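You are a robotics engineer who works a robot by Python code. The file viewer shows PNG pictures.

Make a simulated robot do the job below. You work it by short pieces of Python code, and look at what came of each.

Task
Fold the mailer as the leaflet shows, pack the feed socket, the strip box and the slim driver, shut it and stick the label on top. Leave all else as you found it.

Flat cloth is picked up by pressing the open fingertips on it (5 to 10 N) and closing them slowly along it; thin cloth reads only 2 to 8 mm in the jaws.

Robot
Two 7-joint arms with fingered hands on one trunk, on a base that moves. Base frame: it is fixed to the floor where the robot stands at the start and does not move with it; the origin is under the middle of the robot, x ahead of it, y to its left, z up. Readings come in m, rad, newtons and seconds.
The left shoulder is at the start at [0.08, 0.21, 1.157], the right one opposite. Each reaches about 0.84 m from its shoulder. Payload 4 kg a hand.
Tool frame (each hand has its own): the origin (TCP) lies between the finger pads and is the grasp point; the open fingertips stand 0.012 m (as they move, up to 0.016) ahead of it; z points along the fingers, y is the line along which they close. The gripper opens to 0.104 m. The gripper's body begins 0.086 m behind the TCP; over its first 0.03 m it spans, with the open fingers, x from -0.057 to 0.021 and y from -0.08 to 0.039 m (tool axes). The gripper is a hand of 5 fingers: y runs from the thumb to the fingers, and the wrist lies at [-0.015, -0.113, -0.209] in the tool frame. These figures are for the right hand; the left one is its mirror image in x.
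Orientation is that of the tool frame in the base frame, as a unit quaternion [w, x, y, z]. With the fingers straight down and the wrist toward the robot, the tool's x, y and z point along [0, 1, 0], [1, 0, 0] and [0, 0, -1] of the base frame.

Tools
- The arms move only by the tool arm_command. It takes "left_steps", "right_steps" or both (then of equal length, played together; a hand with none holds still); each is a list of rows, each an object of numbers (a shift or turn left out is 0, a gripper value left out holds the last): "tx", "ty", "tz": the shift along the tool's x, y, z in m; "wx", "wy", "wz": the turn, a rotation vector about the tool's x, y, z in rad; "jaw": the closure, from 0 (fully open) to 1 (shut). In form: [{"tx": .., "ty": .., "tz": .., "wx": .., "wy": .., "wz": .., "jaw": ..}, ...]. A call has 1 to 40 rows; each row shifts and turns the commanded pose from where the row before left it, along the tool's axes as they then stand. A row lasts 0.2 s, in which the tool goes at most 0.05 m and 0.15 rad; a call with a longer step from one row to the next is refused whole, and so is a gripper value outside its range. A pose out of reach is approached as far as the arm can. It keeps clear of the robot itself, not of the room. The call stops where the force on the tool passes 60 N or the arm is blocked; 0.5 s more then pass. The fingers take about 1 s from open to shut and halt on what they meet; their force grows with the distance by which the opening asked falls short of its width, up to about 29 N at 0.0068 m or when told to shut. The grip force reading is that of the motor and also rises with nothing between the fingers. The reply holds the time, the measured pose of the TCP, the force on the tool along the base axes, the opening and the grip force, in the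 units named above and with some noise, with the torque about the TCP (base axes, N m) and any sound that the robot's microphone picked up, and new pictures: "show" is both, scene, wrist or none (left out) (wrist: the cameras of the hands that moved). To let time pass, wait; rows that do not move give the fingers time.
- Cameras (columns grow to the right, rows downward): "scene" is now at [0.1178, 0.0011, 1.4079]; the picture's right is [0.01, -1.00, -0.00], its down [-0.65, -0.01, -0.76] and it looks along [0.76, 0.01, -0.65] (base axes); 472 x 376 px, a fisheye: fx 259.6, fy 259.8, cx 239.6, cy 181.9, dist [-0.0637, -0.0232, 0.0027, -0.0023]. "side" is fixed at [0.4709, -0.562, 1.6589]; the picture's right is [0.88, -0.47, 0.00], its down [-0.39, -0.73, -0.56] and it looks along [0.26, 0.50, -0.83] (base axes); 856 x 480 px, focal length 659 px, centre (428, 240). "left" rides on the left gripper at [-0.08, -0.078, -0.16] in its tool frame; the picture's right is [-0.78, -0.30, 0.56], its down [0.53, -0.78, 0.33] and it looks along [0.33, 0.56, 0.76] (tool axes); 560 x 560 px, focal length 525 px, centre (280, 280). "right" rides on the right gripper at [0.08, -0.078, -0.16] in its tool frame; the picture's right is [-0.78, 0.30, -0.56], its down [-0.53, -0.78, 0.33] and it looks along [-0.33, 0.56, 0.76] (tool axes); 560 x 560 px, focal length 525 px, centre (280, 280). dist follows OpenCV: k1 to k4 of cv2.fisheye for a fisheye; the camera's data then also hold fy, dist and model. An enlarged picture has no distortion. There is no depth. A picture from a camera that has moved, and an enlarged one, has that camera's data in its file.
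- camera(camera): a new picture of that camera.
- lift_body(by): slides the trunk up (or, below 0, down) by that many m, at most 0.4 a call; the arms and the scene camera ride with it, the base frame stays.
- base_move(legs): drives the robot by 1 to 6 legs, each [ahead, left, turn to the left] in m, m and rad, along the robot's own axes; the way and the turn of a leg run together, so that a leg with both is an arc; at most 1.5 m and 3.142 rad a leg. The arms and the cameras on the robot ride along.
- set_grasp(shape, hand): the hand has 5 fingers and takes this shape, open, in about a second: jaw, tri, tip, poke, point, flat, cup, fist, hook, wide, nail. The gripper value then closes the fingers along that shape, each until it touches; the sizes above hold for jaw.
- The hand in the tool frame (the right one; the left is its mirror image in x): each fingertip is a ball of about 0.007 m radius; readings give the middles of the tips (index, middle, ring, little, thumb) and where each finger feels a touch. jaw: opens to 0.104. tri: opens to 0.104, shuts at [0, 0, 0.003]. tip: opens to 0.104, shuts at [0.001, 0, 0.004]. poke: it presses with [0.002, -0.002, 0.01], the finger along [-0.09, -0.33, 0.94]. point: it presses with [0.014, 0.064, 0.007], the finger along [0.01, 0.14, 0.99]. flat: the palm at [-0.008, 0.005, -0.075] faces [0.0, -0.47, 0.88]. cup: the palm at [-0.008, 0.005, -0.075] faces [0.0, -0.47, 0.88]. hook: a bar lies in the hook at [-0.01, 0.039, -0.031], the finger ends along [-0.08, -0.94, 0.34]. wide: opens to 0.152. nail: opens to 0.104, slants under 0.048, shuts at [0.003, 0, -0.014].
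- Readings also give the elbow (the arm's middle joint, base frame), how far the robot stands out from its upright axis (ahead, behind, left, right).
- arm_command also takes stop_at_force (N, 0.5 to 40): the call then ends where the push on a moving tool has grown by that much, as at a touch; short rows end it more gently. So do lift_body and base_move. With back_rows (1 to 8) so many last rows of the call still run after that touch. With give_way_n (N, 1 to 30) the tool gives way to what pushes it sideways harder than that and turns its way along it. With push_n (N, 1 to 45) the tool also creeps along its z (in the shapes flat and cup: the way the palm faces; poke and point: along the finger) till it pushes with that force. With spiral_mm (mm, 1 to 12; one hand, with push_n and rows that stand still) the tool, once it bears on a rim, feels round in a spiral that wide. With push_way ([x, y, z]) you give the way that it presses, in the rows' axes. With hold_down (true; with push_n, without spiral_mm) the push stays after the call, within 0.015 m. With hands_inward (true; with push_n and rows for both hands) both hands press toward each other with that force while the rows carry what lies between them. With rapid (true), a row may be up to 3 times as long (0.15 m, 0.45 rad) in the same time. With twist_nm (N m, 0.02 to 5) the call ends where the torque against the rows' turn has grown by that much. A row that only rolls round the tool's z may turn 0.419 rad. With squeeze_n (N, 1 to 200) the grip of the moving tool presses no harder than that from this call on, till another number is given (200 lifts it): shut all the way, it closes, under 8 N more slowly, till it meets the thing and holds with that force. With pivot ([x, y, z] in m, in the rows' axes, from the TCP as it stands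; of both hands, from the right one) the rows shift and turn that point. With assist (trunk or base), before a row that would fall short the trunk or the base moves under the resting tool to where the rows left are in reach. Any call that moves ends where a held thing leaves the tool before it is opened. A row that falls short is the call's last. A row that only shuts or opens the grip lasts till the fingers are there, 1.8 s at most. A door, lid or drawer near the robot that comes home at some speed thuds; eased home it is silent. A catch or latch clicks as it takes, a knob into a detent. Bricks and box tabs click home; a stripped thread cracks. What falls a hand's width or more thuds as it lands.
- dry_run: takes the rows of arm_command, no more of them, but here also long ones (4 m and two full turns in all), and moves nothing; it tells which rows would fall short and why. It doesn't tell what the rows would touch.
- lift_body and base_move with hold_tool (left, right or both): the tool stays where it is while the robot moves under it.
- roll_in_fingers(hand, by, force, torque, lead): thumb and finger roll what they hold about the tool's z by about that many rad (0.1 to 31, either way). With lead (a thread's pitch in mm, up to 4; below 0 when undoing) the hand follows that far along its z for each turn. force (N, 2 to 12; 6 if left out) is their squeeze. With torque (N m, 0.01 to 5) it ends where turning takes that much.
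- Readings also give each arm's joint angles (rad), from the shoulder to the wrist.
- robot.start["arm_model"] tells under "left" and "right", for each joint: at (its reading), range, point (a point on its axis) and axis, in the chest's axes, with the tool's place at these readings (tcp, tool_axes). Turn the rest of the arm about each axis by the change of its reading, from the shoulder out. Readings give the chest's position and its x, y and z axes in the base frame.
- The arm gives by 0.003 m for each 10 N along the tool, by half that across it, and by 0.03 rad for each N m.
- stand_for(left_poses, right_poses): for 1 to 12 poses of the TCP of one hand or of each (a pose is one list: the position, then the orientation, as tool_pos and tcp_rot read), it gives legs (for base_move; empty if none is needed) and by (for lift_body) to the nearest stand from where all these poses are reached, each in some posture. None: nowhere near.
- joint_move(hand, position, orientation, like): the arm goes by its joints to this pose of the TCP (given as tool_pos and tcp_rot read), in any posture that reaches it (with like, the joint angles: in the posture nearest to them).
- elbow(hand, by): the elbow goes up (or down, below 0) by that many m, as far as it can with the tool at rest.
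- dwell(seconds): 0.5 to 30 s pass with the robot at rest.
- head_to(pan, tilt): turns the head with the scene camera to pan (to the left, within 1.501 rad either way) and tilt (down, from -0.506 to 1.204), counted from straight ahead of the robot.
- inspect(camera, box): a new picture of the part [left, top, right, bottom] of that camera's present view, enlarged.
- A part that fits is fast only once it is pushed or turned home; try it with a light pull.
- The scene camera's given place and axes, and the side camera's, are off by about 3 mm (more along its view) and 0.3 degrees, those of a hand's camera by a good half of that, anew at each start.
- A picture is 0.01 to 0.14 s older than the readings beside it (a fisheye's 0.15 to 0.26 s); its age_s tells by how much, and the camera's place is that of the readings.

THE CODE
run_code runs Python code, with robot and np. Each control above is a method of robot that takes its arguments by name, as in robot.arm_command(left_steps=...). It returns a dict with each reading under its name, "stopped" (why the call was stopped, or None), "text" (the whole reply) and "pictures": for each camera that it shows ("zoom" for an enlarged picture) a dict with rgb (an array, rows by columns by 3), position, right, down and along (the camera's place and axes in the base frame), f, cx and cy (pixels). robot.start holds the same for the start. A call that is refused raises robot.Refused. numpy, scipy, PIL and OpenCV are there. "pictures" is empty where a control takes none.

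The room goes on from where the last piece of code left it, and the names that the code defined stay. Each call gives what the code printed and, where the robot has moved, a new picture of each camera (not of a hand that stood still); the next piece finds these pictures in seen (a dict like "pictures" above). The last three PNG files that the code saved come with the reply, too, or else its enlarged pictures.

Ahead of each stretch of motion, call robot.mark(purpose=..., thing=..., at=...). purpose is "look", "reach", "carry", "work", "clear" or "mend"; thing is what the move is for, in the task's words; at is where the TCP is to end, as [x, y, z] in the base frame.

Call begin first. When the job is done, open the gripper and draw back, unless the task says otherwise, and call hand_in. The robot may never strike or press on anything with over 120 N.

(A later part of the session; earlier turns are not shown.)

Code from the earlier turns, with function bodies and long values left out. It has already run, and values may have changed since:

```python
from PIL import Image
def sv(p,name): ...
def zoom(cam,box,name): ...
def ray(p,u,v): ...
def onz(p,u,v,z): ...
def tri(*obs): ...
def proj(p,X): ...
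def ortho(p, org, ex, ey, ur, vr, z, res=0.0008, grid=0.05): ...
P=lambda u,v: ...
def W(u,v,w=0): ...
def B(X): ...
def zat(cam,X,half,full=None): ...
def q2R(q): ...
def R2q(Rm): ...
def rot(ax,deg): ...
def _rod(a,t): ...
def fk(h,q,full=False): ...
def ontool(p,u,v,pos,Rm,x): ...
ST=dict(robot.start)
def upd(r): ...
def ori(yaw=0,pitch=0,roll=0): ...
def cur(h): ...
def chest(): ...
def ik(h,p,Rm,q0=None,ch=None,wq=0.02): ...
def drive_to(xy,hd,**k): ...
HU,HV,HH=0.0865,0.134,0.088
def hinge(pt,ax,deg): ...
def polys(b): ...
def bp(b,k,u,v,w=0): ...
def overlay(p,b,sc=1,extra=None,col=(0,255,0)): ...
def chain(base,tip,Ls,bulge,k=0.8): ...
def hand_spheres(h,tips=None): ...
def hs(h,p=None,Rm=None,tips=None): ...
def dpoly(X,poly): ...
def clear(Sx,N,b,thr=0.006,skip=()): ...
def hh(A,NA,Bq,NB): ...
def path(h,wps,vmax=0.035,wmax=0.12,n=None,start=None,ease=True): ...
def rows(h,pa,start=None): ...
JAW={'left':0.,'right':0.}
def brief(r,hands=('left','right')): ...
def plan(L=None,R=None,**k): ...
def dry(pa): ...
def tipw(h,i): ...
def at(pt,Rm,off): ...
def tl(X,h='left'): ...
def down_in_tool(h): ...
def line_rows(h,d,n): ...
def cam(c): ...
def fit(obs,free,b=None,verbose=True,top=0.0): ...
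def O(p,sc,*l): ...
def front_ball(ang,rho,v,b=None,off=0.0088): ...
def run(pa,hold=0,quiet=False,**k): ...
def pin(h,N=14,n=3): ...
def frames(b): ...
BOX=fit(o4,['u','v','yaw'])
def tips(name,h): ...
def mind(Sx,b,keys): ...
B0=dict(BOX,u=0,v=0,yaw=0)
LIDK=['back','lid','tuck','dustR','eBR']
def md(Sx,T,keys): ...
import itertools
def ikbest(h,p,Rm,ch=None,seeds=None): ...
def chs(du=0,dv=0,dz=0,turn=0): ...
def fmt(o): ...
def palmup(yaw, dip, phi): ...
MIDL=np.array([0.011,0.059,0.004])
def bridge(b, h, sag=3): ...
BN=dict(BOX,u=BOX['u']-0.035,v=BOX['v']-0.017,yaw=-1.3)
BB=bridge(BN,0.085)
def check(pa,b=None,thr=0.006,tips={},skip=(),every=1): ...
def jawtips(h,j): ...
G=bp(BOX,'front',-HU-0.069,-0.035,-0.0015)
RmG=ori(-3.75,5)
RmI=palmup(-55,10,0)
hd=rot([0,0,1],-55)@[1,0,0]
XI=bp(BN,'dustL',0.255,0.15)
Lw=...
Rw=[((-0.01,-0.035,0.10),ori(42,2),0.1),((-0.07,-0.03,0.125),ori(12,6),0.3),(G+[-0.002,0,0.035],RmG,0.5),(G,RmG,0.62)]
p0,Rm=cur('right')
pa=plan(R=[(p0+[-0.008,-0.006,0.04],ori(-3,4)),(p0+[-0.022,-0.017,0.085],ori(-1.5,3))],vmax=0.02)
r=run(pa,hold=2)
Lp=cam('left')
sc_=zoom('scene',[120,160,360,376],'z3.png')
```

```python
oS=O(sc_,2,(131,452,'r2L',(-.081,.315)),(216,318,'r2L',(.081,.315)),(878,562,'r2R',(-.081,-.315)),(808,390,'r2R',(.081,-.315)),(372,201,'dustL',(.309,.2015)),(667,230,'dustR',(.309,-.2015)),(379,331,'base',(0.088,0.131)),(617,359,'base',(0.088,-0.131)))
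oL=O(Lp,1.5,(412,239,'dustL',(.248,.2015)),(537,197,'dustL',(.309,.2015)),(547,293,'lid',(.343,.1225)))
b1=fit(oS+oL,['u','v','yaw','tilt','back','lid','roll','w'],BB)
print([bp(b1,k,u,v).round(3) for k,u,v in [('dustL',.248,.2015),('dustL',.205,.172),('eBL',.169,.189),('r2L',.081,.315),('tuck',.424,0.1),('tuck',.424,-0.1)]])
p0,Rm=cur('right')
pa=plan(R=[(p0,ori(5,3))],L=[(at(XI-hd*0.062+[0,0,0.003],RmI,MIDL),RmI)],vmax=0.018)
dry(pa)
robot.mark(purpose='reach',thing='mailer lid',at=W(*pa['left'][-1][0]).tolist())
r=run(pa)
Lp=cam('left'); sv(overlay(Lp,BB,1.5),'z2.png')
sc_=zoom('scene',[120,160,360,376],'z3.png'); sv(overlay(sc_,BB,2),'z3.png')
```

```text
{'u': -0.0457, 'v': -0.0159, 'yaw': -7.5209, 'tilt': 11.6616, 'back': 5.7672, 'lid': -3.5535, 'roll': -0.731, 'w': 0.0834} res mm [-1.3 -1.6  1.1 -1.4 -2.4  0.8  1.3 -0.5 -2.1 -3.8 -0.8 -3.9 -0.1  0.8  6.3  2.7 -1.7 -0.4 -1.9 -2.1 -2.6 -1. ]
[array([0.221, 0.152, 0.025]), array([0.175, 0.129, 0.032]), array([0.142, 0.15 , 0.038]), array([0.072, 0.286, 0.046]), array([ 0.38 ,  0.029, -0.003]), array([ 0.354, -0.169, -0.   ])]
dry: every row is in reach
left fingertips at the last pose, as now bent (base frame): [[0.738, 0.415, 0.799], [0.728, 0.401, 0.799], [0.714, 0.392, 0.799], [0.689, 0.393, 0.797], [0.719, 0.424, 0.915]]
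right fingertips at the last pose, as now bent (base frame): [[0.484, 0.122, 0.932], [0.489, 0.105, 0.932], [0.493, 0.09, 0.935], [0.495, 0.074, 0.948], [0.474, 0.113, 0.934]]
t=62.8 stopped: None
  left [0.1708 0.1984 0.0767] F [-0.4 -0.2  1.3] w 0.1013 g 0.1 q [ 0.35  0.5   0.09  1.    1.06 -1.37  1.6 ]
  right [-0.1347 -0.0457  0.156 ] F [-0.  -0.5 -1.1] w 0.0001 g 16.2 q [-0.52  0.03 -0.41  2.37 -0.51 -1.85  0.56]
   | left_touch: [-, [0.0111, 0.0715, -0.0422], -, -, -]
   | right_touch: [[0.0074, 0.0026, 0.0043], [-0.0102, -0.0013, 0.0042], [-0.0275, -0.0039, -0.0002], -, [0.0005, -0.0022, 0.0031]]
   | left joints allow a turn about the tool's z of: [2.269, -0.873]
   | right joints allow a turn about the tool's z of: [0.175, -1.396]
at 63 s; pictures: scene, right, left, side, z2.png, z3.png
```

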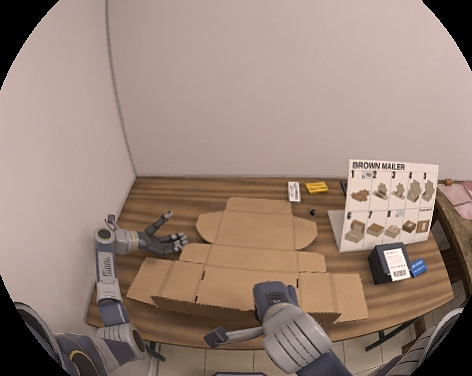

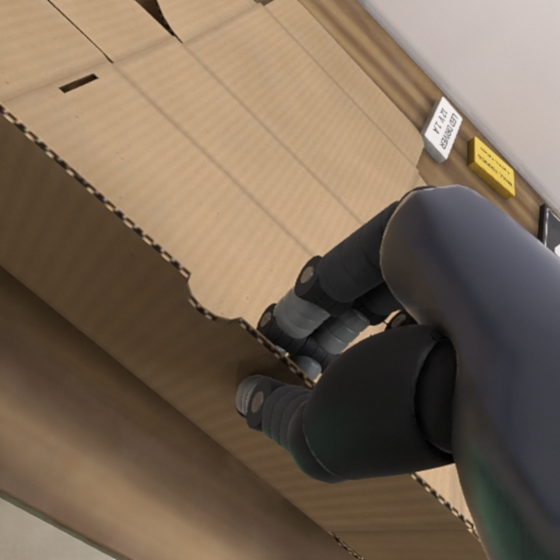

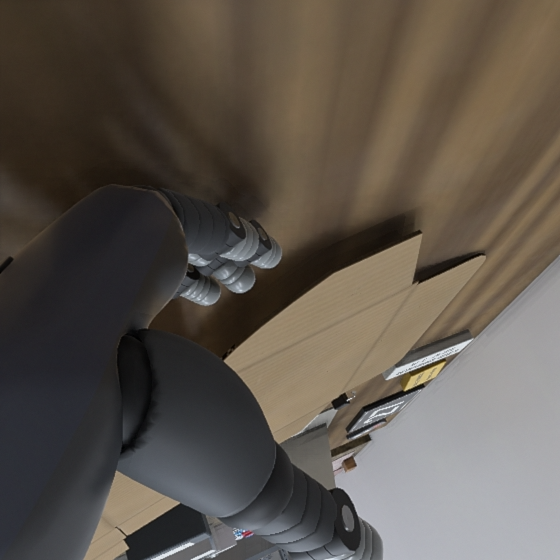

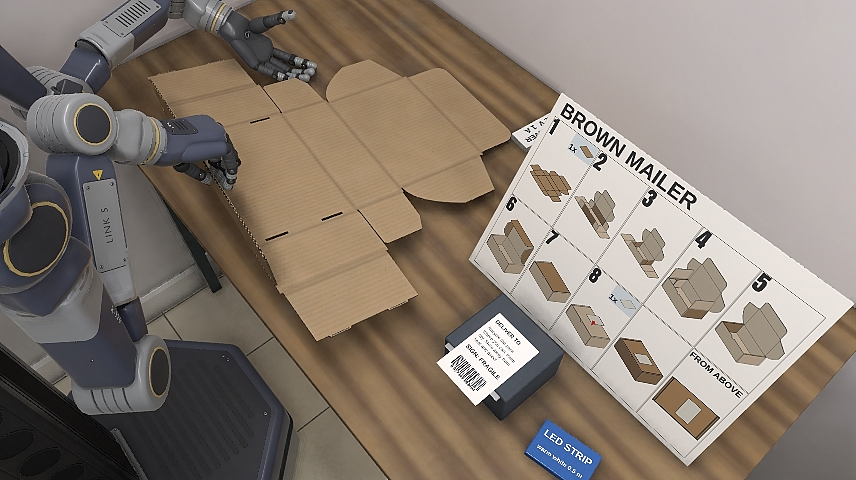

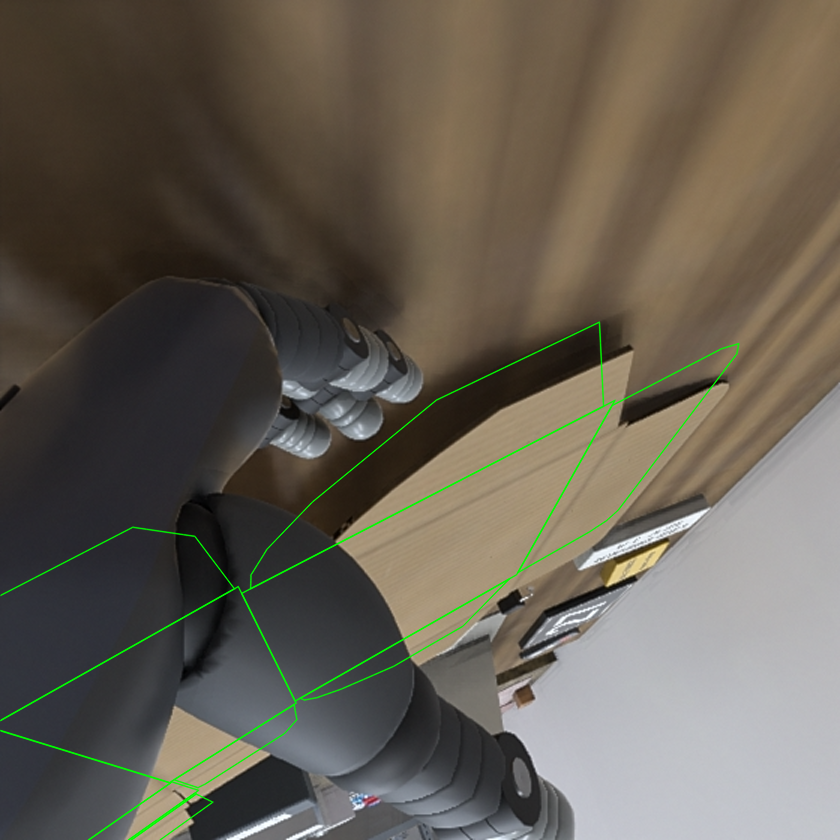

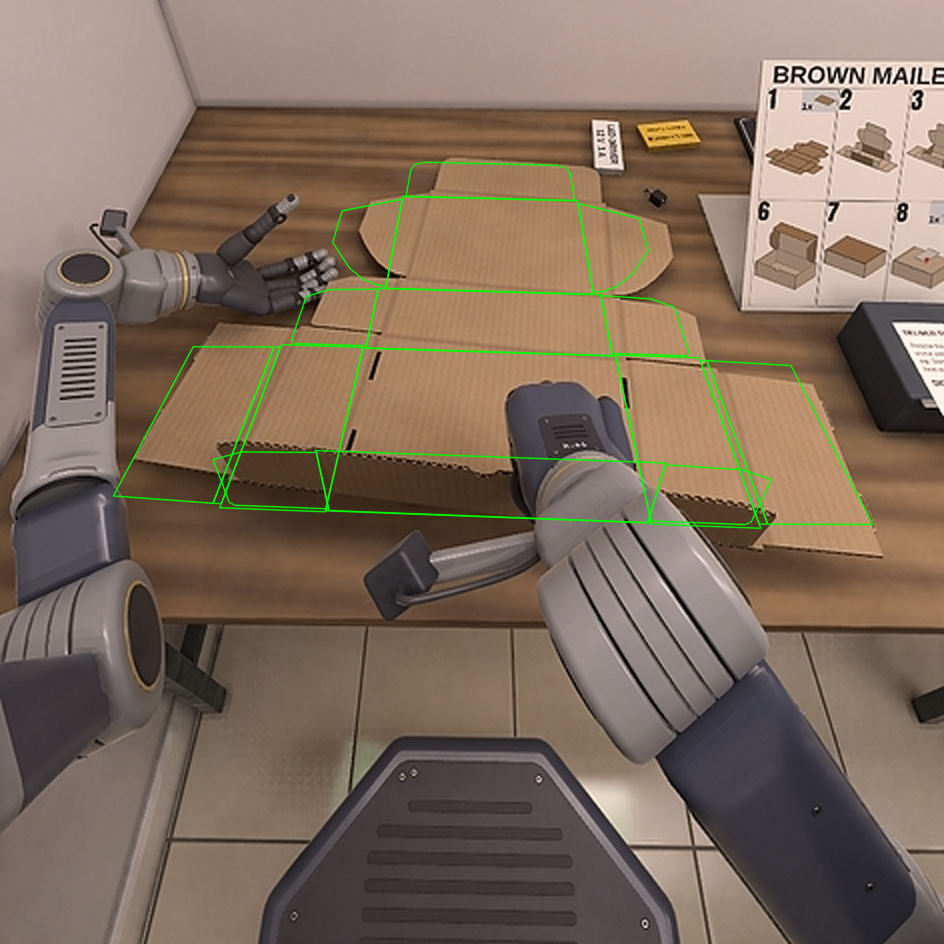

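```python
oS=O(sc_,2,(134,461,'r2L',(-.081,.315)),(220,324,'r2L',(.081,.315)),(882,556,'r2R',(-.081,-.315)),(814,385,'r2R',(.081,-.315)),(373,203,'dustL',(.309,.2015)),(668,226,'dustR',(.309,-.2015)),(381,333,'base',(0.088,0.131)),(618,358,'base',(0.088,-0.131)))
oL=O(Lp,1.5,(499,409,'dustL',(.248,.2015)),(633,349,'dustL',(.309,.2015)),(628,423,'lid',(.343,.1225)))
b1=fit(oS+oL,['u','v','yaw','tilt','back','lid','roll','w'],b1)
print([bp(b1,k,u,v).round(3) for k,u,v in [('dustL',.248,.2015),('dustL',.309,.2015),('dustL',.205,.172),('eBL',.169,.189),('r2L',.081,.315)]])
for yw,uu in [(-60,0.255),(-64,0.265),(-68,0.265)]:
    Rm=palmup(yw,14,0); X=bp(b1,'dustL',uu,0.15); X[2]=0.0155; p=at(X,Rm,MIDL)
    pa=plan(L=[(p,Rm)],vmax=0.02); print(yw,X,fmt(ik('left',p,Rm))); check(pa,b1,0.004,every=2)
```

```text
{'u': -0.0461, 'v': -0.0174, 'yaw': -7.4423, 'tilt': 11.1155, 'back': 5.0563, 'lid': -2.4095, 'roll': -2.2945, 'w': 0.0813} res mm [ 0.4 -2.9 -0.6 -1.1 -2.   1.8 -1.9 -1.5 -2.6 -3.1 -0.3 -4.4 -0.8  1.7  6.9  1.3 -2.  -0.4 -2.8 -1.1 -4.   0.3]
[array([0.22 , 0.151, 0.02 ]), array([0.28 , 0.144, 0.011]), array([0.174, 0.128, 0.027]), array([0.141, 0.149, 0.032]), array([0.069, 0.285, 0.037])]
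-60 [0.2204 0.0994 0.0155] [ 0.18  0.69  0.03  0.76  1.02 -1.23  1.63] e=0.000/0.00 el=[-0.19  0.24  0.18]
0 ('l', [0.175, 0.191, 0.076], []) palm-idx1:338 
2 ('l', [0.193, 0.163, 0.075], ['eBL/lit1:4']) palm-idx1:329 
4 ('l', [0.211, 0.135, 0.075], ['eBL/lit1:-6', 'dustL/idx3:-3']) palm-idx1:323 
6 ('l', [0.225, 0.114, 0.074], ['eBL/lit1:1', 'dustL/mid1:-6']) palm-idx1:320 
-64 [0.2303 0.0982 0.0155] [ 0.18  0.81  0.04  0.57  1.03 -1.25  1.53] e=0.000/0.00 el=[-0.17  0.24  0.2 ]
0 ('l', [0.176, 0.191, 0.076], []) palm-idx1:339 
2 ('l', [0.198, 0.162, 0.075], ['dustL/mid3:2']) palm-idx1:335 
4 ('l', [0.219, 0.134, 0.075], ['eBL/lit1:4', 'dustL/idx3:-4']) palm-idx1:334 
6 ('l', [0.236, 0.112, 0.074], ['dustL/mid1:-8']) palm-idx1:335 
-68 [0.2303 0.0982 0.0155] [ 0.19  0.89  0.04  0.42  1.04 -1.29  1.44] e=0.000/0.00 el=[-0.15  0.25  0.22]
0 ('l', [0.176, 0.191, 0.076], []) palm-idx1:339 
2 ('l', [0.198, 0.162, 0.075], ['dustL/mid3:2']) palm-idx1:338 
4 ('l', [0.22, 0.133, 0.075], ['dustL/idx3:-5']) palm-idx1:339 
6 ('l', [0.237, 0.112, 0.074], ['dustL/mid1:-9']) palm-idx1:343
at 63 s; pictures: none, as the robot has not moved
```

```python
b2=dict(b1,w=b1['w']+0.022,tilt=b1['tilt']+2.5)
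print([bp(b2,k,u,v).round(3) for k,u,v in [('dustL',.248,.2015),('dustL',.309,.2015),('dustL',.205,.172),('eBL',.169,.189),('tuck',.424,0.1)]])
def LP(u,v,w,yw,dip,ph=0):
    Rm=palmup(yw,dip,ph); X=bp(b2,'dustL',u,v); X[2]=w; return (at(X,Rm,MIDL),Rm)
Lw=[LP(0.222,0.205,0.014,-60,19),LP(0.237,0.18,0.014,-62,19),LP(0.255,0.148,0.0205,-63,10)]
p0,Rm=cur('right')
pa=plan(L=Lw,vmax=0.018); check(pa,b2,0.004); dry(pa)
paR=plan(R=[(p0+[0.002,0,0.022],ori(3,7))]); dry(paR)
```

```text
[array([0.217, 0.152, 0.028]), array([0.276, 0.144, 0.016]), array([0.171, 0.128, 0.037]), array([0.138, 0.149, 0.043]), array([ 0.376,  0.029, -0.002])]
0 ('l', [0.178, 0.193, 0.076], []) palm-idx1:341 
1 ('l', [0.189, 0.181, 0.074], []) palm-idx1:341 
2 ('l', [0.199, 0.168, 0.073], []) palm-idx1:339 
3 ('l', [0.206, 0.154, 0.073], []) palm-idx1:335 
4 ('l', [0.212, 0.138, 0.073], ['eBL/lit1:1']) palm-idx1:330 
5 ('l', [0.218, 0.123, 0.076], ['eBL/palm:-4', 'dustL/idx3:1']) palm-idx1:327 
6 ('l', [0.221, 0.115, 0.078], ['eBL/palm:-4', 'dustL/idx3:-2']) palm-idx1:325 
dry: every row is in reach
left fingertips at the last pose, as now bent (base frame): [[0.804, 0.343, 0.8], [0.792, 0.331, 0.802], [0.778, 0.324, 0.8], [0.753, 0.328, 0.798], [0.787, 0.355, 0.916]]
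dry: every row is in reach
right fingertips at the last pose, as now bent (base frame): [[0.488, 0.122, 0.955], [0.49, 0.105, 0.955], [0.491, 0.088, 0.958], [0.495, 0.074, 0.97], [0.476, 0.114, 0.955]]
at 63 s; pictures: scene, side
```

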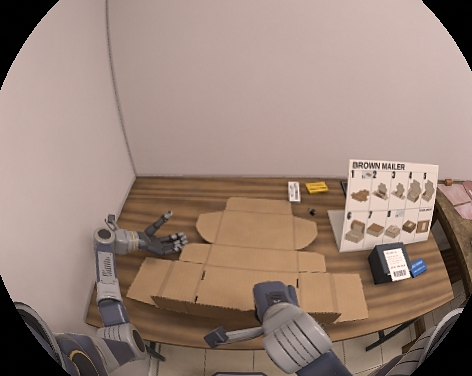

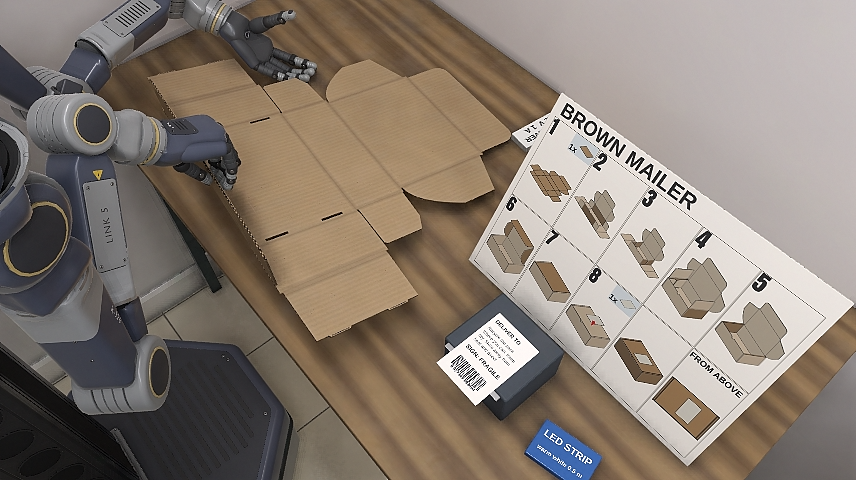

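```python
Lw=[LP(0.226,0.205,0.014,-61,19),LP(0.243,0.18,0.014,-64,19),LP(0.265,0.148,0.0205,-66,10)]
pa=plan(L=Lw,vmax=0.016); n=len(pa['left'])
pr=path('right',[(p0+[0.002,0,0.022],ori(3,7))],n=3); pa['right']=pr+[pr[-1]]*(n-3)
robot.mark(purpose='reach',thing='mailer lid',at=W(*pa['left'][-1][0]).tolist())
r=run(pa)
Lp=cam('left'); sv(overlay(Lp,b2,1.5),'z2.png')
sc_=zoom('scene',[120,160,360,376],'z3.png'); sv(overlay(sc_,b2,2),'z3.png')
```

```text
t=64.9 stopped: None
  left [0.2318 0.1131 0.0773] F [-0.8  1.4  1.6] w 0.1016 g 0.0 q [ 0.2   0.81  0.04  0.53  1.11 -1.29  1.45]
  right [-0.1329 -0.0445  0.1776] F [-0.  -0.1 -1.4] w 0.0001 g 15.7 q [-0.55  0.08 -0.44  2.4  -0.6  -1.9   0.58]
   | left_touch: [[-0.0086, 0.0411, -0.0307], [0.0117, 0.0719, -0.0427], -, -, -]
   | right_touch: [[0.0057, 0.0029, 0.0044], [-0.0101, -0.0013, 0.0026], [-0.0259, -0.0044, -0.0008], -, [-0.0013, -0.0014, 0.0031]]
   | left joints allow a turn about the tool's z of: [1.745, -0.175]
   | right joints allow a turn about the tool's z of: [0.175, -4.887]
at 65 s; pictures: scene, right, left, side, z2.png, z3.png
```

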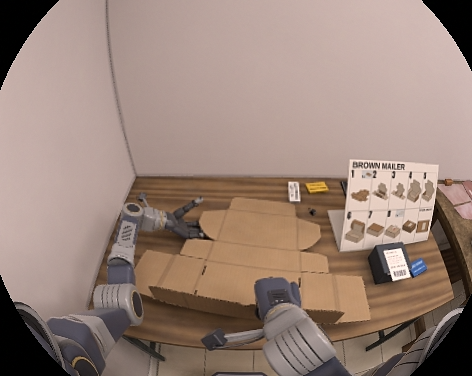

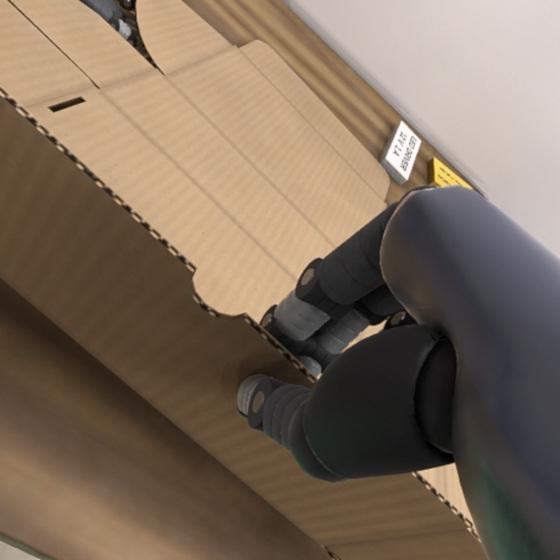

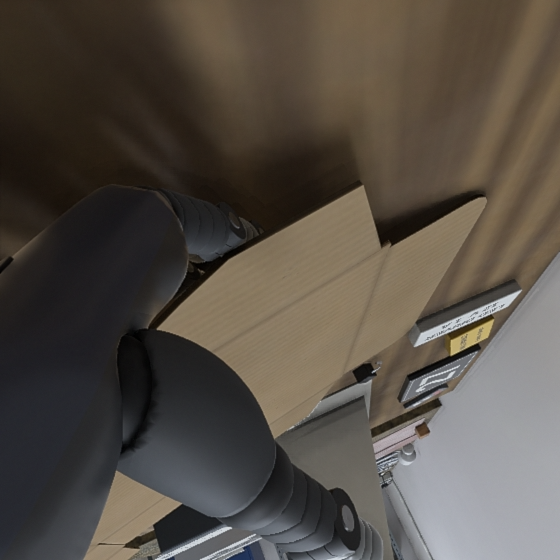

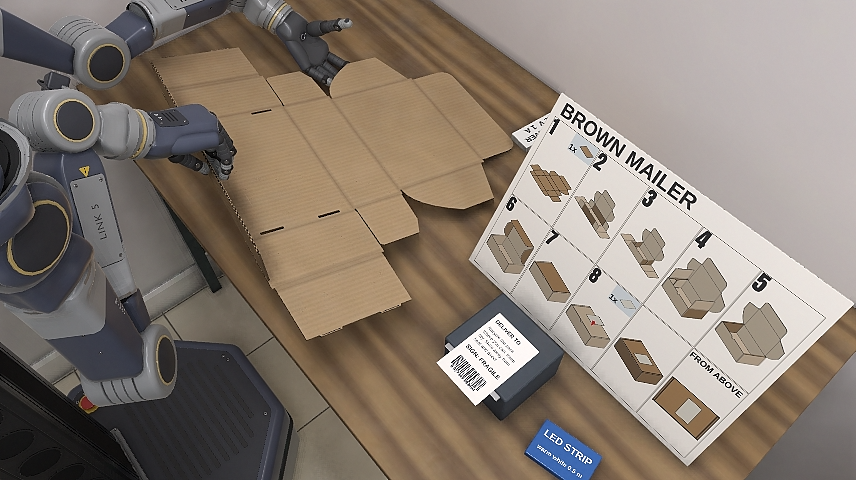

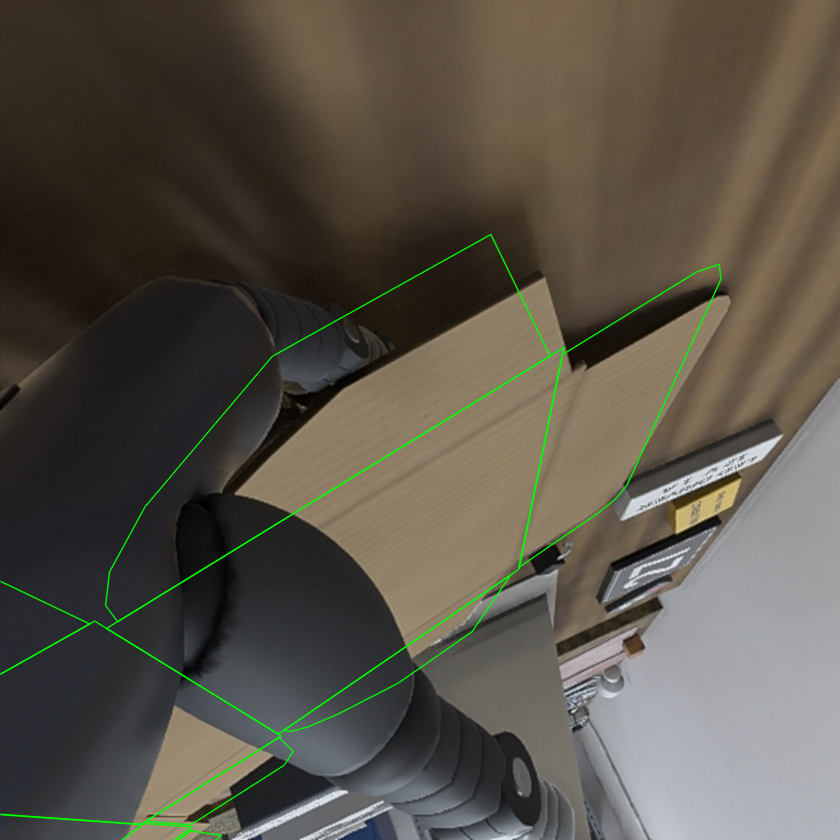

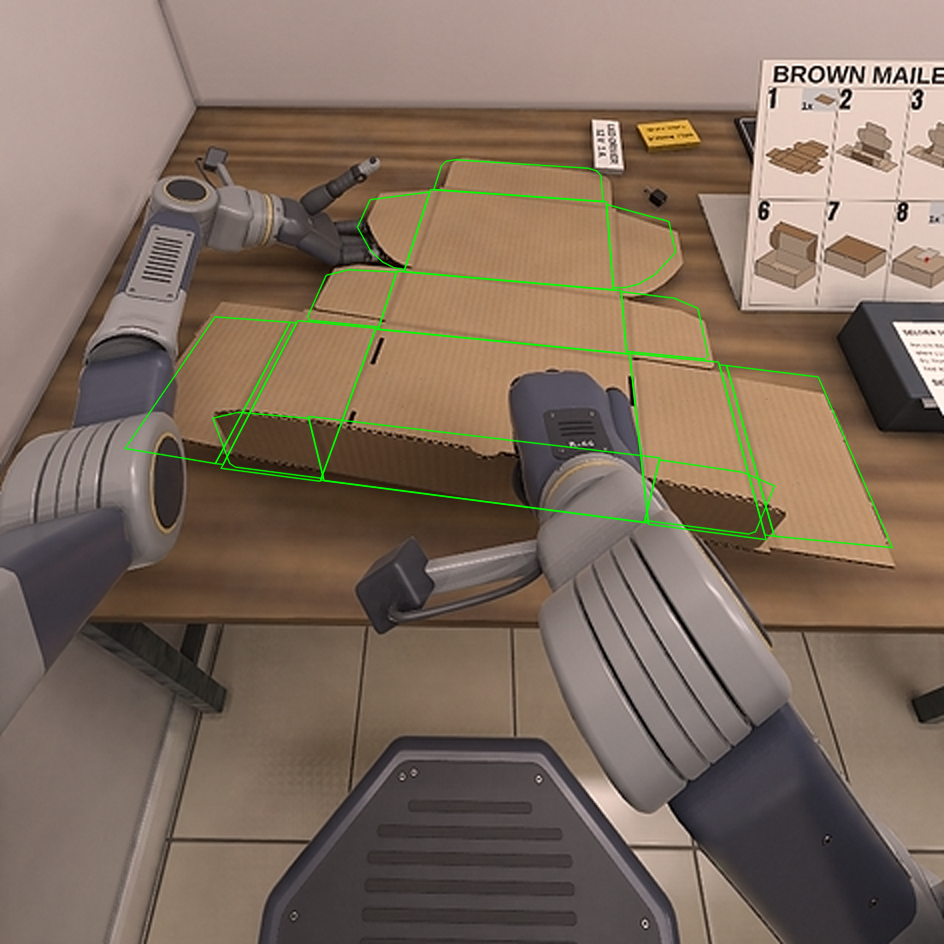

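```python
tp=tips('jawshut','right'); res=[]
Tf=frames(dict(B0,front=74)); Ts={a:frames(dict(B0,back=a,lid=3)) for a in range(100,146,3)}
for yw,pt,rl in itertools.product((-15,0,20,40,60,75,90),(-10,0,10,20,30,40),(-30,-15,0,15,30,45)):
    Rm=ori(yw,pt,rl); S0,N=hs('right',np.zeros(3),Rm,tp); tw=tp@Rm.T; ti=tw[:,2].argmin(); tipc=tw[ti]
    if (S0[:,2]-S0[:,3]).min()<tipc[2]-0.0085: continue
    for uu,vv in itertools.product((-0.04,-0.03,-0.015,0),(-0.085,-0.06)):
        Sx=S0.copy(); Sx[:,:3]+=np.array([uu,vv,0.009])-tipc
        if md(Sx,Tf,['front','eFR'])<0: continue
        best=0
        for a_,T in Ts.items():
            if md(Sx,T,LIDK)<0.002: break
            best=a_
        res.append((best,yw,pt,rl,uu,vv,int(ti)))
res.sort(reverse=True); print(res[:40])
pL,RL=cur('left'); Xm=pL+RL@MIDL; print(Xm)
RmL=palmup(-70,-3,4)
pR,RR=cur('right')
pa=plan(L=[(at(Xm+[0.0,-0.012,0.02],RmL,MIDL),RmL)],R=[(pR+[-0.012,0,-0.05],ori(-1,6)),(np.array([pR[0]-0.022,pR[1],0.0725]),ori(-5,6))],vmax=0.022); check(pa,b2,-1,every=3); dry(pa)
```

```text
[(136, 75, 40, 30, -0.04, -0.06, 2), (136, 75, 40, 30, -0.04, -0.085, 2), (136, 60, 30, 30, -0.04, -0.085, 2), (133, 75, 40, 45, -0.03, -0.06, 3), (133, 75, 40, 45, -0.03, -0.085, 3), (133, 75, 40, 30, -0.03, -0.06, 2), (133, 75, 40, 30, -0.03, -0.085, 2), (133, 60, 30, 45, -0.03, -0.085, 3), (133, 60, 30, 30, -0.03, -0.06, 2), (133, 60, 30, 30, -0.03, -0.085, 2), (133, 20, 10, 30, -0.04, -0.085, 2), (133, 20, 10, 15, -0.04, -0.06, 2), (133, 20, 10, 15, -0.04, -0.085, 2), (133, 0, 20, 0, -0.04, -0.06, 4), (133, 0, 20, 0, -0.04, -0.085, 4), (133, 0, 20, -15, -0.04, -0.06, 4), (133, 0, 20, -15, -0.04, -0.085, 4), (133, 0, 10, 15, -0.04, -0.06, 2), (133, 0, 10, 15, -0.04, -0.085, 2), (133, 0, 10, -30, -0.04, -0.06, 0), (133, 0, 10, -30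, -0.04, -0.085, 0), (133, -15, 20, 0, -0.04, -0.06, 4), (133, -15, 20, 0, -0.04, -0.085, 4), (133, -15, 20, -15, -0.04, -0.06, 4), (133, -15, 20, -15, -0.04, -0.085, 4), (133, -15, 10, 15, -0.04, -0.06, 2), (133, -15, 10, 15, -0.04, -0.085, 2), (130, 90, 40, 45, -0.03, -0.06, 3), (130, 90, 40, 45, -0.03, -0.085, 3), (130, 90, 40, 30, -0.04, -0.06, 2), (130, 90, 40, 30, -0.04, -0.085, 2), (130, 90, 40, -30, -0.03, -0.06, 4), (130, 90, 40, -30, -0.03, -0.085, 4), (130, 90, 30, -30, -0.03, -0.06, 4), (130, 90, 30, -30, -0.03, -0.085, 4), (130, 75, 40, 45, -0.015, -0.06, 3), (130, 75, 40, 45, -0.015, -0.085, 3), (130, 75, 30, 45, -0.03, -0.085, 3), (130, 75, 30, 30, -0.04, -0.085, 2), (130, 75, 0, -30, -0.04, -0.085, 0)]
[0.2275 0.0961 0.0198]
0 ('l', [0.231, 0.113, 0.079], []) ('r', [-0.136, -0.044, 0.167], []) palm-idx2:344 
3 ('l', [0.227, 0.112, 0.088], []) ('r', [-0.15, -0.044, 0.104], []) palm-idx1:336 
5 ('l', [0.225, 0.112, 0.093], []) ('r', [-0.155, -0.044, 0.073], []) palm-idx1:334 
dry: every row is in reach
left fingertips at the last pose, as now bent (base frame): [[0.819, 0.33, 0.821], [0.805, 0.32, 0.819], [0.789, 0.315, 0.818], [0.766, 0.321, 0.811], [0.782, 0.363, 0.929]]
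right fingertips at the last pose, as now bent (base frame): [[0.468, 0.115, 0.85], [0.467, 0.099, 0.849], [0.467, 0.083, 0.853], [0.467, 0.068, 0.865], [0.455, 0.109, 0.85]]
at 65 s; pictures: scene, side
```

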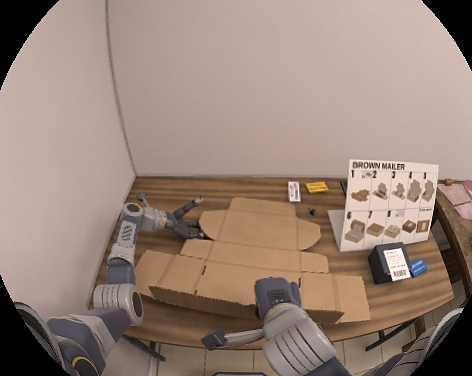

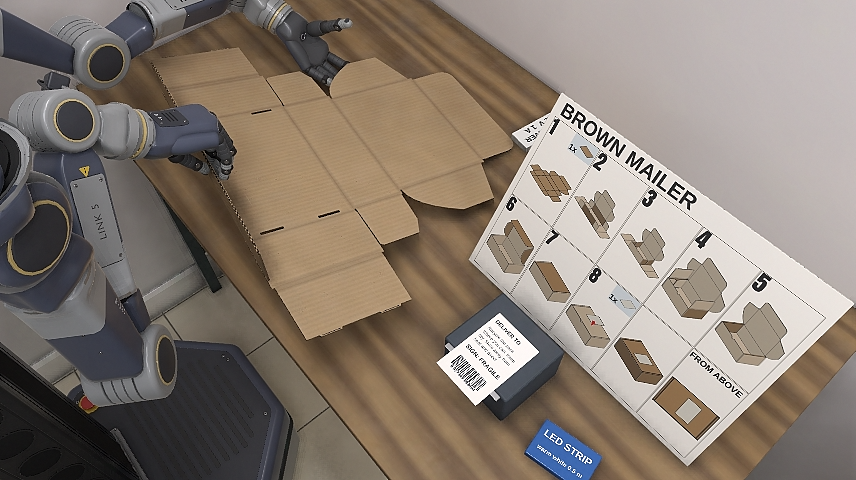

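```python
RmL=palmup(-70,3,3)
pa=plan(L=[(at(Xm+[0.0,-0.012,0.0105],RmL,MIDL),RmL)],R=[(pR+[-0.012,0,-0.05],ori(0,6)),(np.array([pR[0]-0.022,pR[1],0.080]),ori(-2,6))],vmax=0.02)
robot.mark(purpose='carry',thing='mailer (set its front down)',at=W(*pa['right'][-1][0]).tolist())
r=run(pa)
r=upd(robot.arm_command(right_steps=[{'jaw':0.7}])); JAW['right']=0.7; brief(r)
Lp=cam('left'); sv(overlay(Lp,None,1.5),'z2.png')
sc_=zoom('scene',[120,160,360,376],'z3.png'); sv(overlay(sc_,None,2),'z3.png')
```

```text
t=66.7 stopped: None
  left [0.2274 0.1055 0.0847] F [ 0.2  0.3 -1.1] w 0.101 g 0.1 q [ 0.21  0.9   0.1   0.3   1.21 -1.33  1.2 ]
  right [-0.1558 -0.0464  0.0783] F [-0.2  1.3  0.1] w 0.0001 g 16.7 q [-0.58 -0.29 -0.45  2.23 -0.74 -1.51  0.89]
   | left_touch: [[-0.0052, 0.0464, 0.0057], -, -, -, -]
   | right_touch: [[0.0077, 0.0019, 0.0048], [-0.0095, -0.0012, 0.0041], [-0.0261, -0.0038, -0.0003], -, [-0.0009, -0.0032, 0.0017]]
   | left joints allow a turn about the tool's z of: [1.571, 0.0]
   | right joints allow a turn about the tool's z of: [0.524, -1.92]
t=68.1 stopped: None
  left [0.2276 0.1057 0.0848] F [-0.4 -0.  -0.5] w 0.101 g 0.0 q [ 0.21  0.9   0.1   0.3   1.21 -1.33  1.2 ]
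  right [-0.1559 -0.0463  0.0786] F [ 0.  -0.7 -0.5] w 0.0294 g 0.1 q [-0.58 -0.29 -0.45  2.23 -0.74 -1.51  0.88]
   | left_mean force: [-0.14, 0.0, -0.85]
   | left_touch: [[-0.0055, 0.0452, 0.0058], -, -, -, -]
   | right_mean force: [-0.02, -0.05, -0.26]
   | right joints allow a turn about the tool's z of: [0.524, -1.92]
at 68 s; pictures: scene, right, left, side, z2.png, z3.png
```

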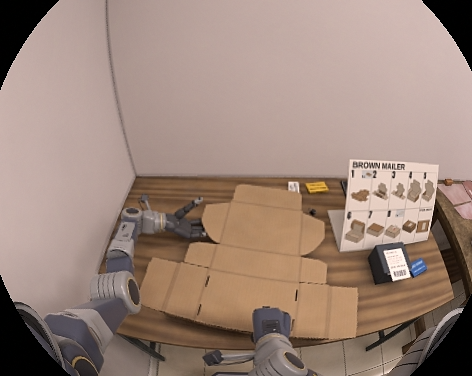

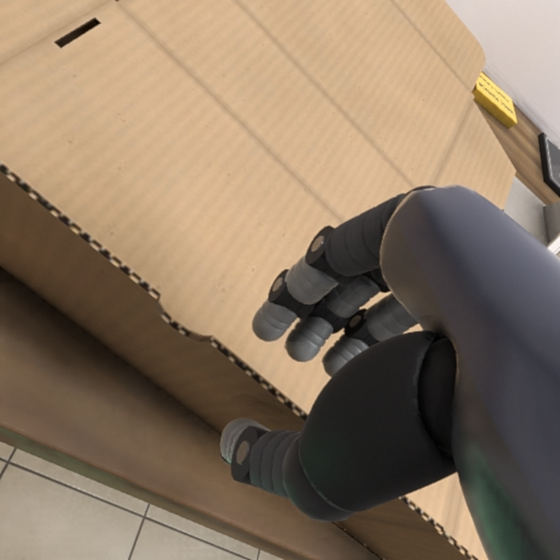

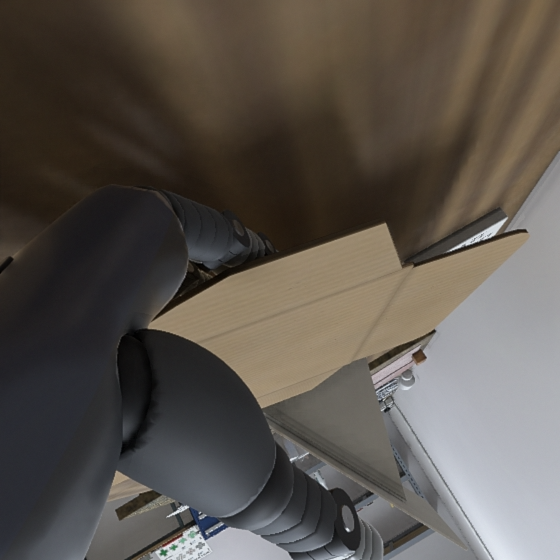

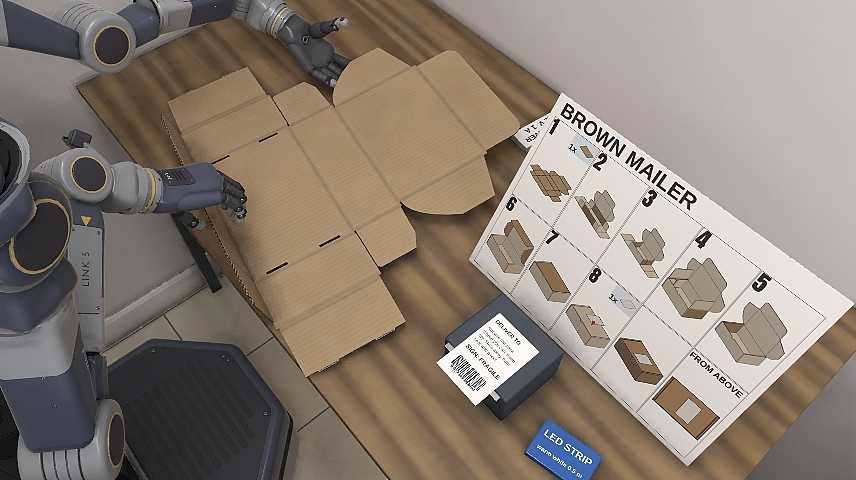

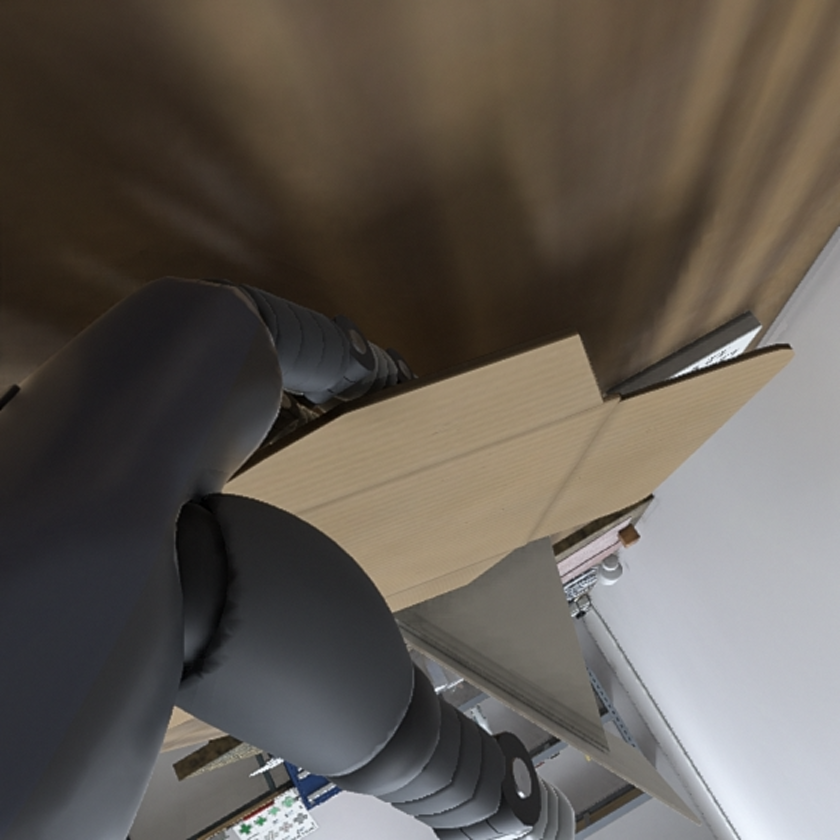

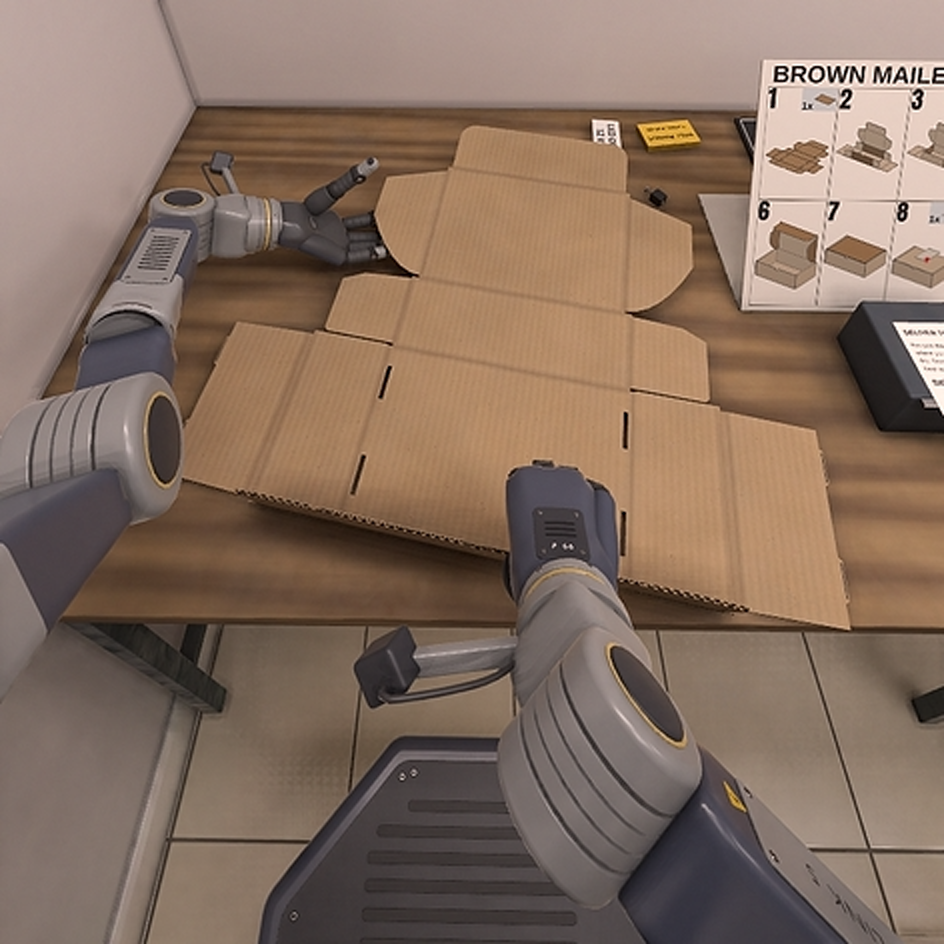

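```python
oS=O(sc_,2,(238,323,'r2L',(.081,.315)),(850,629,'r2R',(-.081,-.315)),(816,430,'r2R',(.081,-.315)),(386,175,'dustL',(.309,.2015)),(691,226,'dustR',(.309,-.2015)),(393,344,'base',(0.088,0.131)),(629,389,'base',(0.088,-0.131)),(449,169,'lid',(.343,.1225)),(631,196,'lid',(.343,-.1225)),(375,214,'dustL',(.248,.2015)))
oL=O(Lp,1.5,(355,410,'dustL',(.248,.2015)),(581,341,'dustL',(.309,.2015)),(619,399,'lid',(.343,.1225)))
SD=seen['side']
oD=O(SD,1,(169,102,'r2L',(-.081,.315)),(248,66,'r2L',(.081,.315)),(305,374,'r2R',(-.081,-.315)),(405,320,'r2R',(.081,-.315)),(378,47,'dustL',(.309,.2015)),(495,196,'dustR',(.309,-.2015)),(354,231,'base',(0.088,-0.131)))
b3=fit(oS+oL+oD,['u','v','yaw','tilt','back','lid','roll','w','dustL','sL','sR'],dict(b1,w=0.01,tilt=-3,piv=-HU))
print([bp(b3,k,u,v).round(3) for k,u,v in [('dustL',.248,.2015),('dustL',.309,.2015),('dustL',.205,.172),('eBL',.169,.189),('base',-HU,HV),('base',-HU,-HV),('base',HU,HV),('base',HU,-HV)]])
T=np.linalg.inv(frames(b3)['dustL']); print([(T@np.r_[tipw('left',i),1])[:3].round(3) for i in range(4)], ST['left_fingertips'])
```

```text
{'u': -0.0521, 'v': -0.0219, 'yaw': -10.9305, 'tilt': -4.7559, 'back': 1.9696, 'lid': 2.2082, 'roll': 0.7832, 'w': 0.0008, 'dustL': 4.4934, 'sL': -1.2152, 'sR': 3.6572} res mm [ 1.6 -3.7 -0.6 -1.2 -0.4 -2.5  2.   0.3  0.4  0.  -0.4 -1.3 -0.3  0.5  0.9 -3.  -2.  -2.  -0.9 -1.6 -4.5  1.5 -2.  -1.  -2.6 -1.1 -1.3 -0.2  0.4  2.5 -2.6
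  3.3 -0.8  0.8 -0.  -1.5 -0.7  0.7 -0.2  0.6]
[array([0.226, 0.129, 0.046]), array([0.285, 0.118, 0.055]), array([0.179, 0.108, 0.036]), array([0.148, 0.132, 0.027]), array([-0.112,  0.126,  0.003]), array([-0.162, -0.137, -0.001]), array([0.057, 0.093, 0.017]), array([ 0.007, -0.17 ,  0.013])]
[array([ 0.27 ,  0.165, -0.008]), array([ 0.257,  0.155, -0.014]), array([ 0.239,  0.15 , -0.012]), array([ 0.216,  0.158, -0.015])] [[-0.0062, 0.0511, 0.0048], [0.0094, 0.0595, 0.0045], [0.027, 0.0584, -0.0002], [0.0426, 0.0572, -0.019], [-0.0006, -0.0588, 0.002]]
at 68 s; pictures: none, as the robot has not moved
```

```python
tp=tips('jawshut','right'); Ts={a:frames(dict(B0,back=a,lid=3)) for a in range(110,146,2)}
for yw,pt,rl,uu in [(0,20,0,-0.04),(0,12,0,-0.04),(0,12,0,-0.033),(0,5,0,-0.04),(20,10,10,-0.04),(20,10,0,-0.04),(35,15,15,-0.04),(60,28,28,-0.035),(60,22,25,-0.035),(45,18,20,-0.04)]:
    Rm=ori(yw,pt,rl); S0,N=hs('right',np.zeros(3),Rm,tp); tw=tp@Rm.T; ti=tw[:,2].argmin(); Sx=S0.copy(); Sx[:,:3]+=np.array([uu,-0.07,0.009])-tw[ti]
    best=max([0]+[a_ for a_,T in Ts.items() if all(md(Sx,Ts[k],LIDK)>0.001 for k in Ts if k<=a_)])
    print(yw,pt,rl,uu,'lid',best,'tips',(tw[:,2]-tw[ti,2]).round(3),[ (f,clear(Sx,N,dict(B0,front=f),0.008,skip=('base','table','sR'))) for f in (85,76)])
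```

```text
0 20 0 -0.04 lid 134 tips [0.004 0.004 0.008 0.02  0.   ] [(85, ['front/th1:-10']), (76, ['front/th1:1'])]
0 12 0 -0.04 lid 130 tips [0.002 0.002 0.006 0.018 0.   ] [(85, ['front/th1:0']), (76, [])]
0 12 0 -0.033 lid 128 tips [0.002 0.002 0.006 0.018 0.   ] [(85, ['front/th1:7']), (76, [])]
0 5 0 -0.04 lid 128 tips [0.    0.    0.004 0.017 0.   ] [(85, []), (76, [])]
20 10 10 -0.04 lid 132 tips [0.003 0.    0.001 0.011 0.   ] [(85, ['front/th1:-10']), (76, ['front/th1:3'])]
20 10 0 -0.04 lid 128 tips [0.002 0.002 0.006 0.018 0.   ] [(85, ['front/th1:4']), (76, [])]
35 15 15 -0.04 lid 136 tips [0.005 0.    0.    0.008 0.   ] [(85, ['front/th1:-16', 'eFR/palm:1']), (76, ['front/th1:-4', 'eFR/cuff:1'])]
60 28 28 -0.035 lid 134 tips [0.012 0.004 0.    0.003 0.004] [(85, ['front/th1:3', 'eFR/cuff:-8']), (76, ['front/th1:8', 'eFR/cuff:1'])]
60 22 25 -0.035 lid 128 tips [0.01  0.003 0.    0.004 0.003] [(85, ['front/th1:5', 'eFR/cuff:3']), (76, [])]
45 18 20 -0.04 lid 134 tips [0.007 0.002 0.    0.006 0.002] [(85, ['front/th1:-10', 'eFR/cuff:-7']), (76, ['front/th1:-1', 'eFR/cuff:-2'])]
at 68 s; pictures: none, as the robot has not moved
```

```python
BOX=dict(BOX,u=b3['u'],v=b3['v'],yaw=b3['yaw'],w=0.002,back=10,tilt=0,roll=0); BOX.pop('piv',None)
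Y=BOX['yaw']; RmP=ori(Y+10,12,5); tw=tp@RmP.T; ti=tw[:,2].argmin(); PP=bp(BOX,'base',-0.04,-0.07,0.009)-tw[ti]; print(PP,tw[:,2]-tw[ti,2])
pR,RR=cur('right')
Rw=[(pR+[0.002,0,0.03],ori(-2,6),0.72),(np.array([PP[0]+0.005,PP[1]+0.012,0.112]),ori(Y+10,4,2),0.9),(PP+[0.016,0,0.05],ori(Y+10,5,4),1.0),(PP+[0.004,0,0.012],ori(Y+10,10,5),1.0),(PP,RmP,1.0)]
paR=plan(R=Rw,vmax=0.025); check(paR,dict(b3,front=85),0.006,every=1); dry(paR)
def lidpose(t,yw,ph,uu=0.262,vv=0.15,b=None,off=0.012,dip=0):
    b=b or BOX; Rm=palmup(b['yaw']+yw,dip,ph); X=bp(dict(b,back=t),'dustL',uu,vv,-off); return (at(X,Rm,MIDL),Rm)
for turn in (0,-11):
    print('turn',turn); q=None
    cp,cR=chest(); ch=chs(turn=turn)
    for t,yw,ph in [(14,-59,8),(30,-63,22),(50,-70,42),(75,-76,65),(100,-79,85),(120,-79,95),(140,-79,100)]:
        p,Rm=lidpose(t,yw,ph); o=ik('left',p,Rm,q0=q,ch=ch); q=o[0]; Hl=hs('left',p,Rm,tips('jaw','left'))
        print('  ',t,fmt(o),'vmax %.3f'%(Hl[0][:,1]+Hl[0][:,3]).max(),clear(*Hl,dict(BOX,back=t),0.008),hh(*Hl,*hs('right',PP,RmP,tp)))
```

```text
[-0.0975 -0.0836  0.0156] [0.0027 0.0012 0.0039 0.0147 0.    ]
0 ('r', [-0.155, -0.046, 0.095], []) palm-idx1:330 
1 ('r', [-0.152, -0.047, 0.109], []) palm-idx1:332 
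2 ('r', [-0.127, -0.056, 0.111], []) palm-idx1:321 
3 ('r', [-0.098, -0.068, 0.112], []) lit3-idx2:305 
4 ('r', [-0.088, -0.076, 0.105], []) lit3-idx1:301 
5 ('r', [-0.082, -0.083, 0.076], []) lit3-idx1:292 
6 ('r', [-0.084, -0.084, 0.051], []) lit3-idx1:292 
7 ('r', [-0.094, -0.084, 0.027], []) lit3-idx1:297 
8 ('r', [-0.097, -0.084, 0.016], ['base/th3:-0', 'table/th3:4']) lit3-idx1:300 
dry: every row is in reach
right fingertips at the last pose, as now bent (base frame): [[0.547, 0.096, 0.799], [0.551, 0.08, 0.798], [0.554, 0.063, 0.8], [0.557, 0.047, 0.811], [0.505, 0.082, 0.79]]
turn 0
   14 [ 0.19  0.89  0.13  0.28  1.25 -1.31  1.07] e=0.000/0.00 el=[-0.15  0.25  0.22] vmax 0.369 ['dustL/mid1:1', 'table/lit1:8'] lit3-idx1:300
   30 [ 0.19  0.74  0.11  0.66  1.25 -1.39  1.05] e=0.000/0.00 el=[-0.18  0.24  0.19] vmax 0.372 ['dustL/mid1:-4'] lit3-idx1:293
   50 [ 0.22  0.63  0.1   0.94  1.29 -1.52  0.83] e=0.000/0.00 el=[-0.21  0.24  0.17] vmax 0.385 ['dustL/mid1:-7'] th3-palm:281
   75 [ 0.28  0.47  0.13  1.22  1.4  -1.66  0.52] e=0.000/0.00 el=[-0.25  0.24  0.15] vmax 0.405 ['dustL/mid1:-5'] th3-palm:249
   100 [ 0.34  0.28  0.18  1.4   1.52 -1.79  0.18] e=0.000/0.00 el=[-0.3   0.23  0.13] vmax 0.423 ['dustL/ring1:-3'] th3-cam:192
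   120 [ 0.39  0.12  0.23  1.46  1.57 -1.89 -0.06] e=0.000/0.00 el=[-0.35  0.21  0.13] vmax 0.435 ['dustL/lit3:-7'] th3-cam:167
   140 [ 1.16  0.01 -0.45  1.43  1.57 -1.98 -0.29] e=0.002/0.00 el=[-0.38  0.2   0.13] vmax 0.444 ['dustL/ring1:-7'] th3-cam:167
turn -11
   14 [ 0.41  0.7   0.15  0.61  1.21 -1.41  1.19] e=0.000/0.00 el=[-0.15  0.22  0.18] vmax 0.369 ['dustL/mid1:1', 'table/lit1:8'] lit3-idx1:300
   30 [ 0.41  0.61  0.14  0.88  1.22 -1.48  1.1 ] e=0.000/0.00 el=[-0.18  0.22  0.17] vmax 0.372 ['dustL/mid1:-4'] lit3-idx1:293
   50 [ 0.45  0.52  0.14  1.11  1.28 -1.6   0.87] e=0.000/0.00 el=[-0.2   0.22  0.16] vmax 0.385 ['dustL/mid1:-7'] th3-palm:281
   75 [ 0.51  0.38  0.18  1.35  1.4  -1.75  0.55] e=0.000/0.00 el=[-0.24  0.21  0.14] vmax 0.405 ['dustL/mid1:-5'] th3-palm:249
   100 [ 0.57  0.2   0.24  1.49  1.53 -1.89  0.19] e=0.000/0.00 el=[-0.29  0.2   0.13] vmax 0.423 ['dustL/ring1:-3'] th3-cam:192
   120 [ 1.09  0.05 -0.19  1.53  1.61 -1.98 -0.06] e=0.000/0.00 el=[-0.33  0.19  0.12] vmax 0.435 ['dustL/lit3:-7'] th3-cam:167
   140 [ 1.84  0.15 -1.04  1.35  1.69 -1.98 -0.31] e=0.032/0.07 el=[-0.35  0.22  0.13] vmax 0.444 ['dustL/ring1:-7'] th3-cam:167
at 68 s; pictures: scene, side
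```

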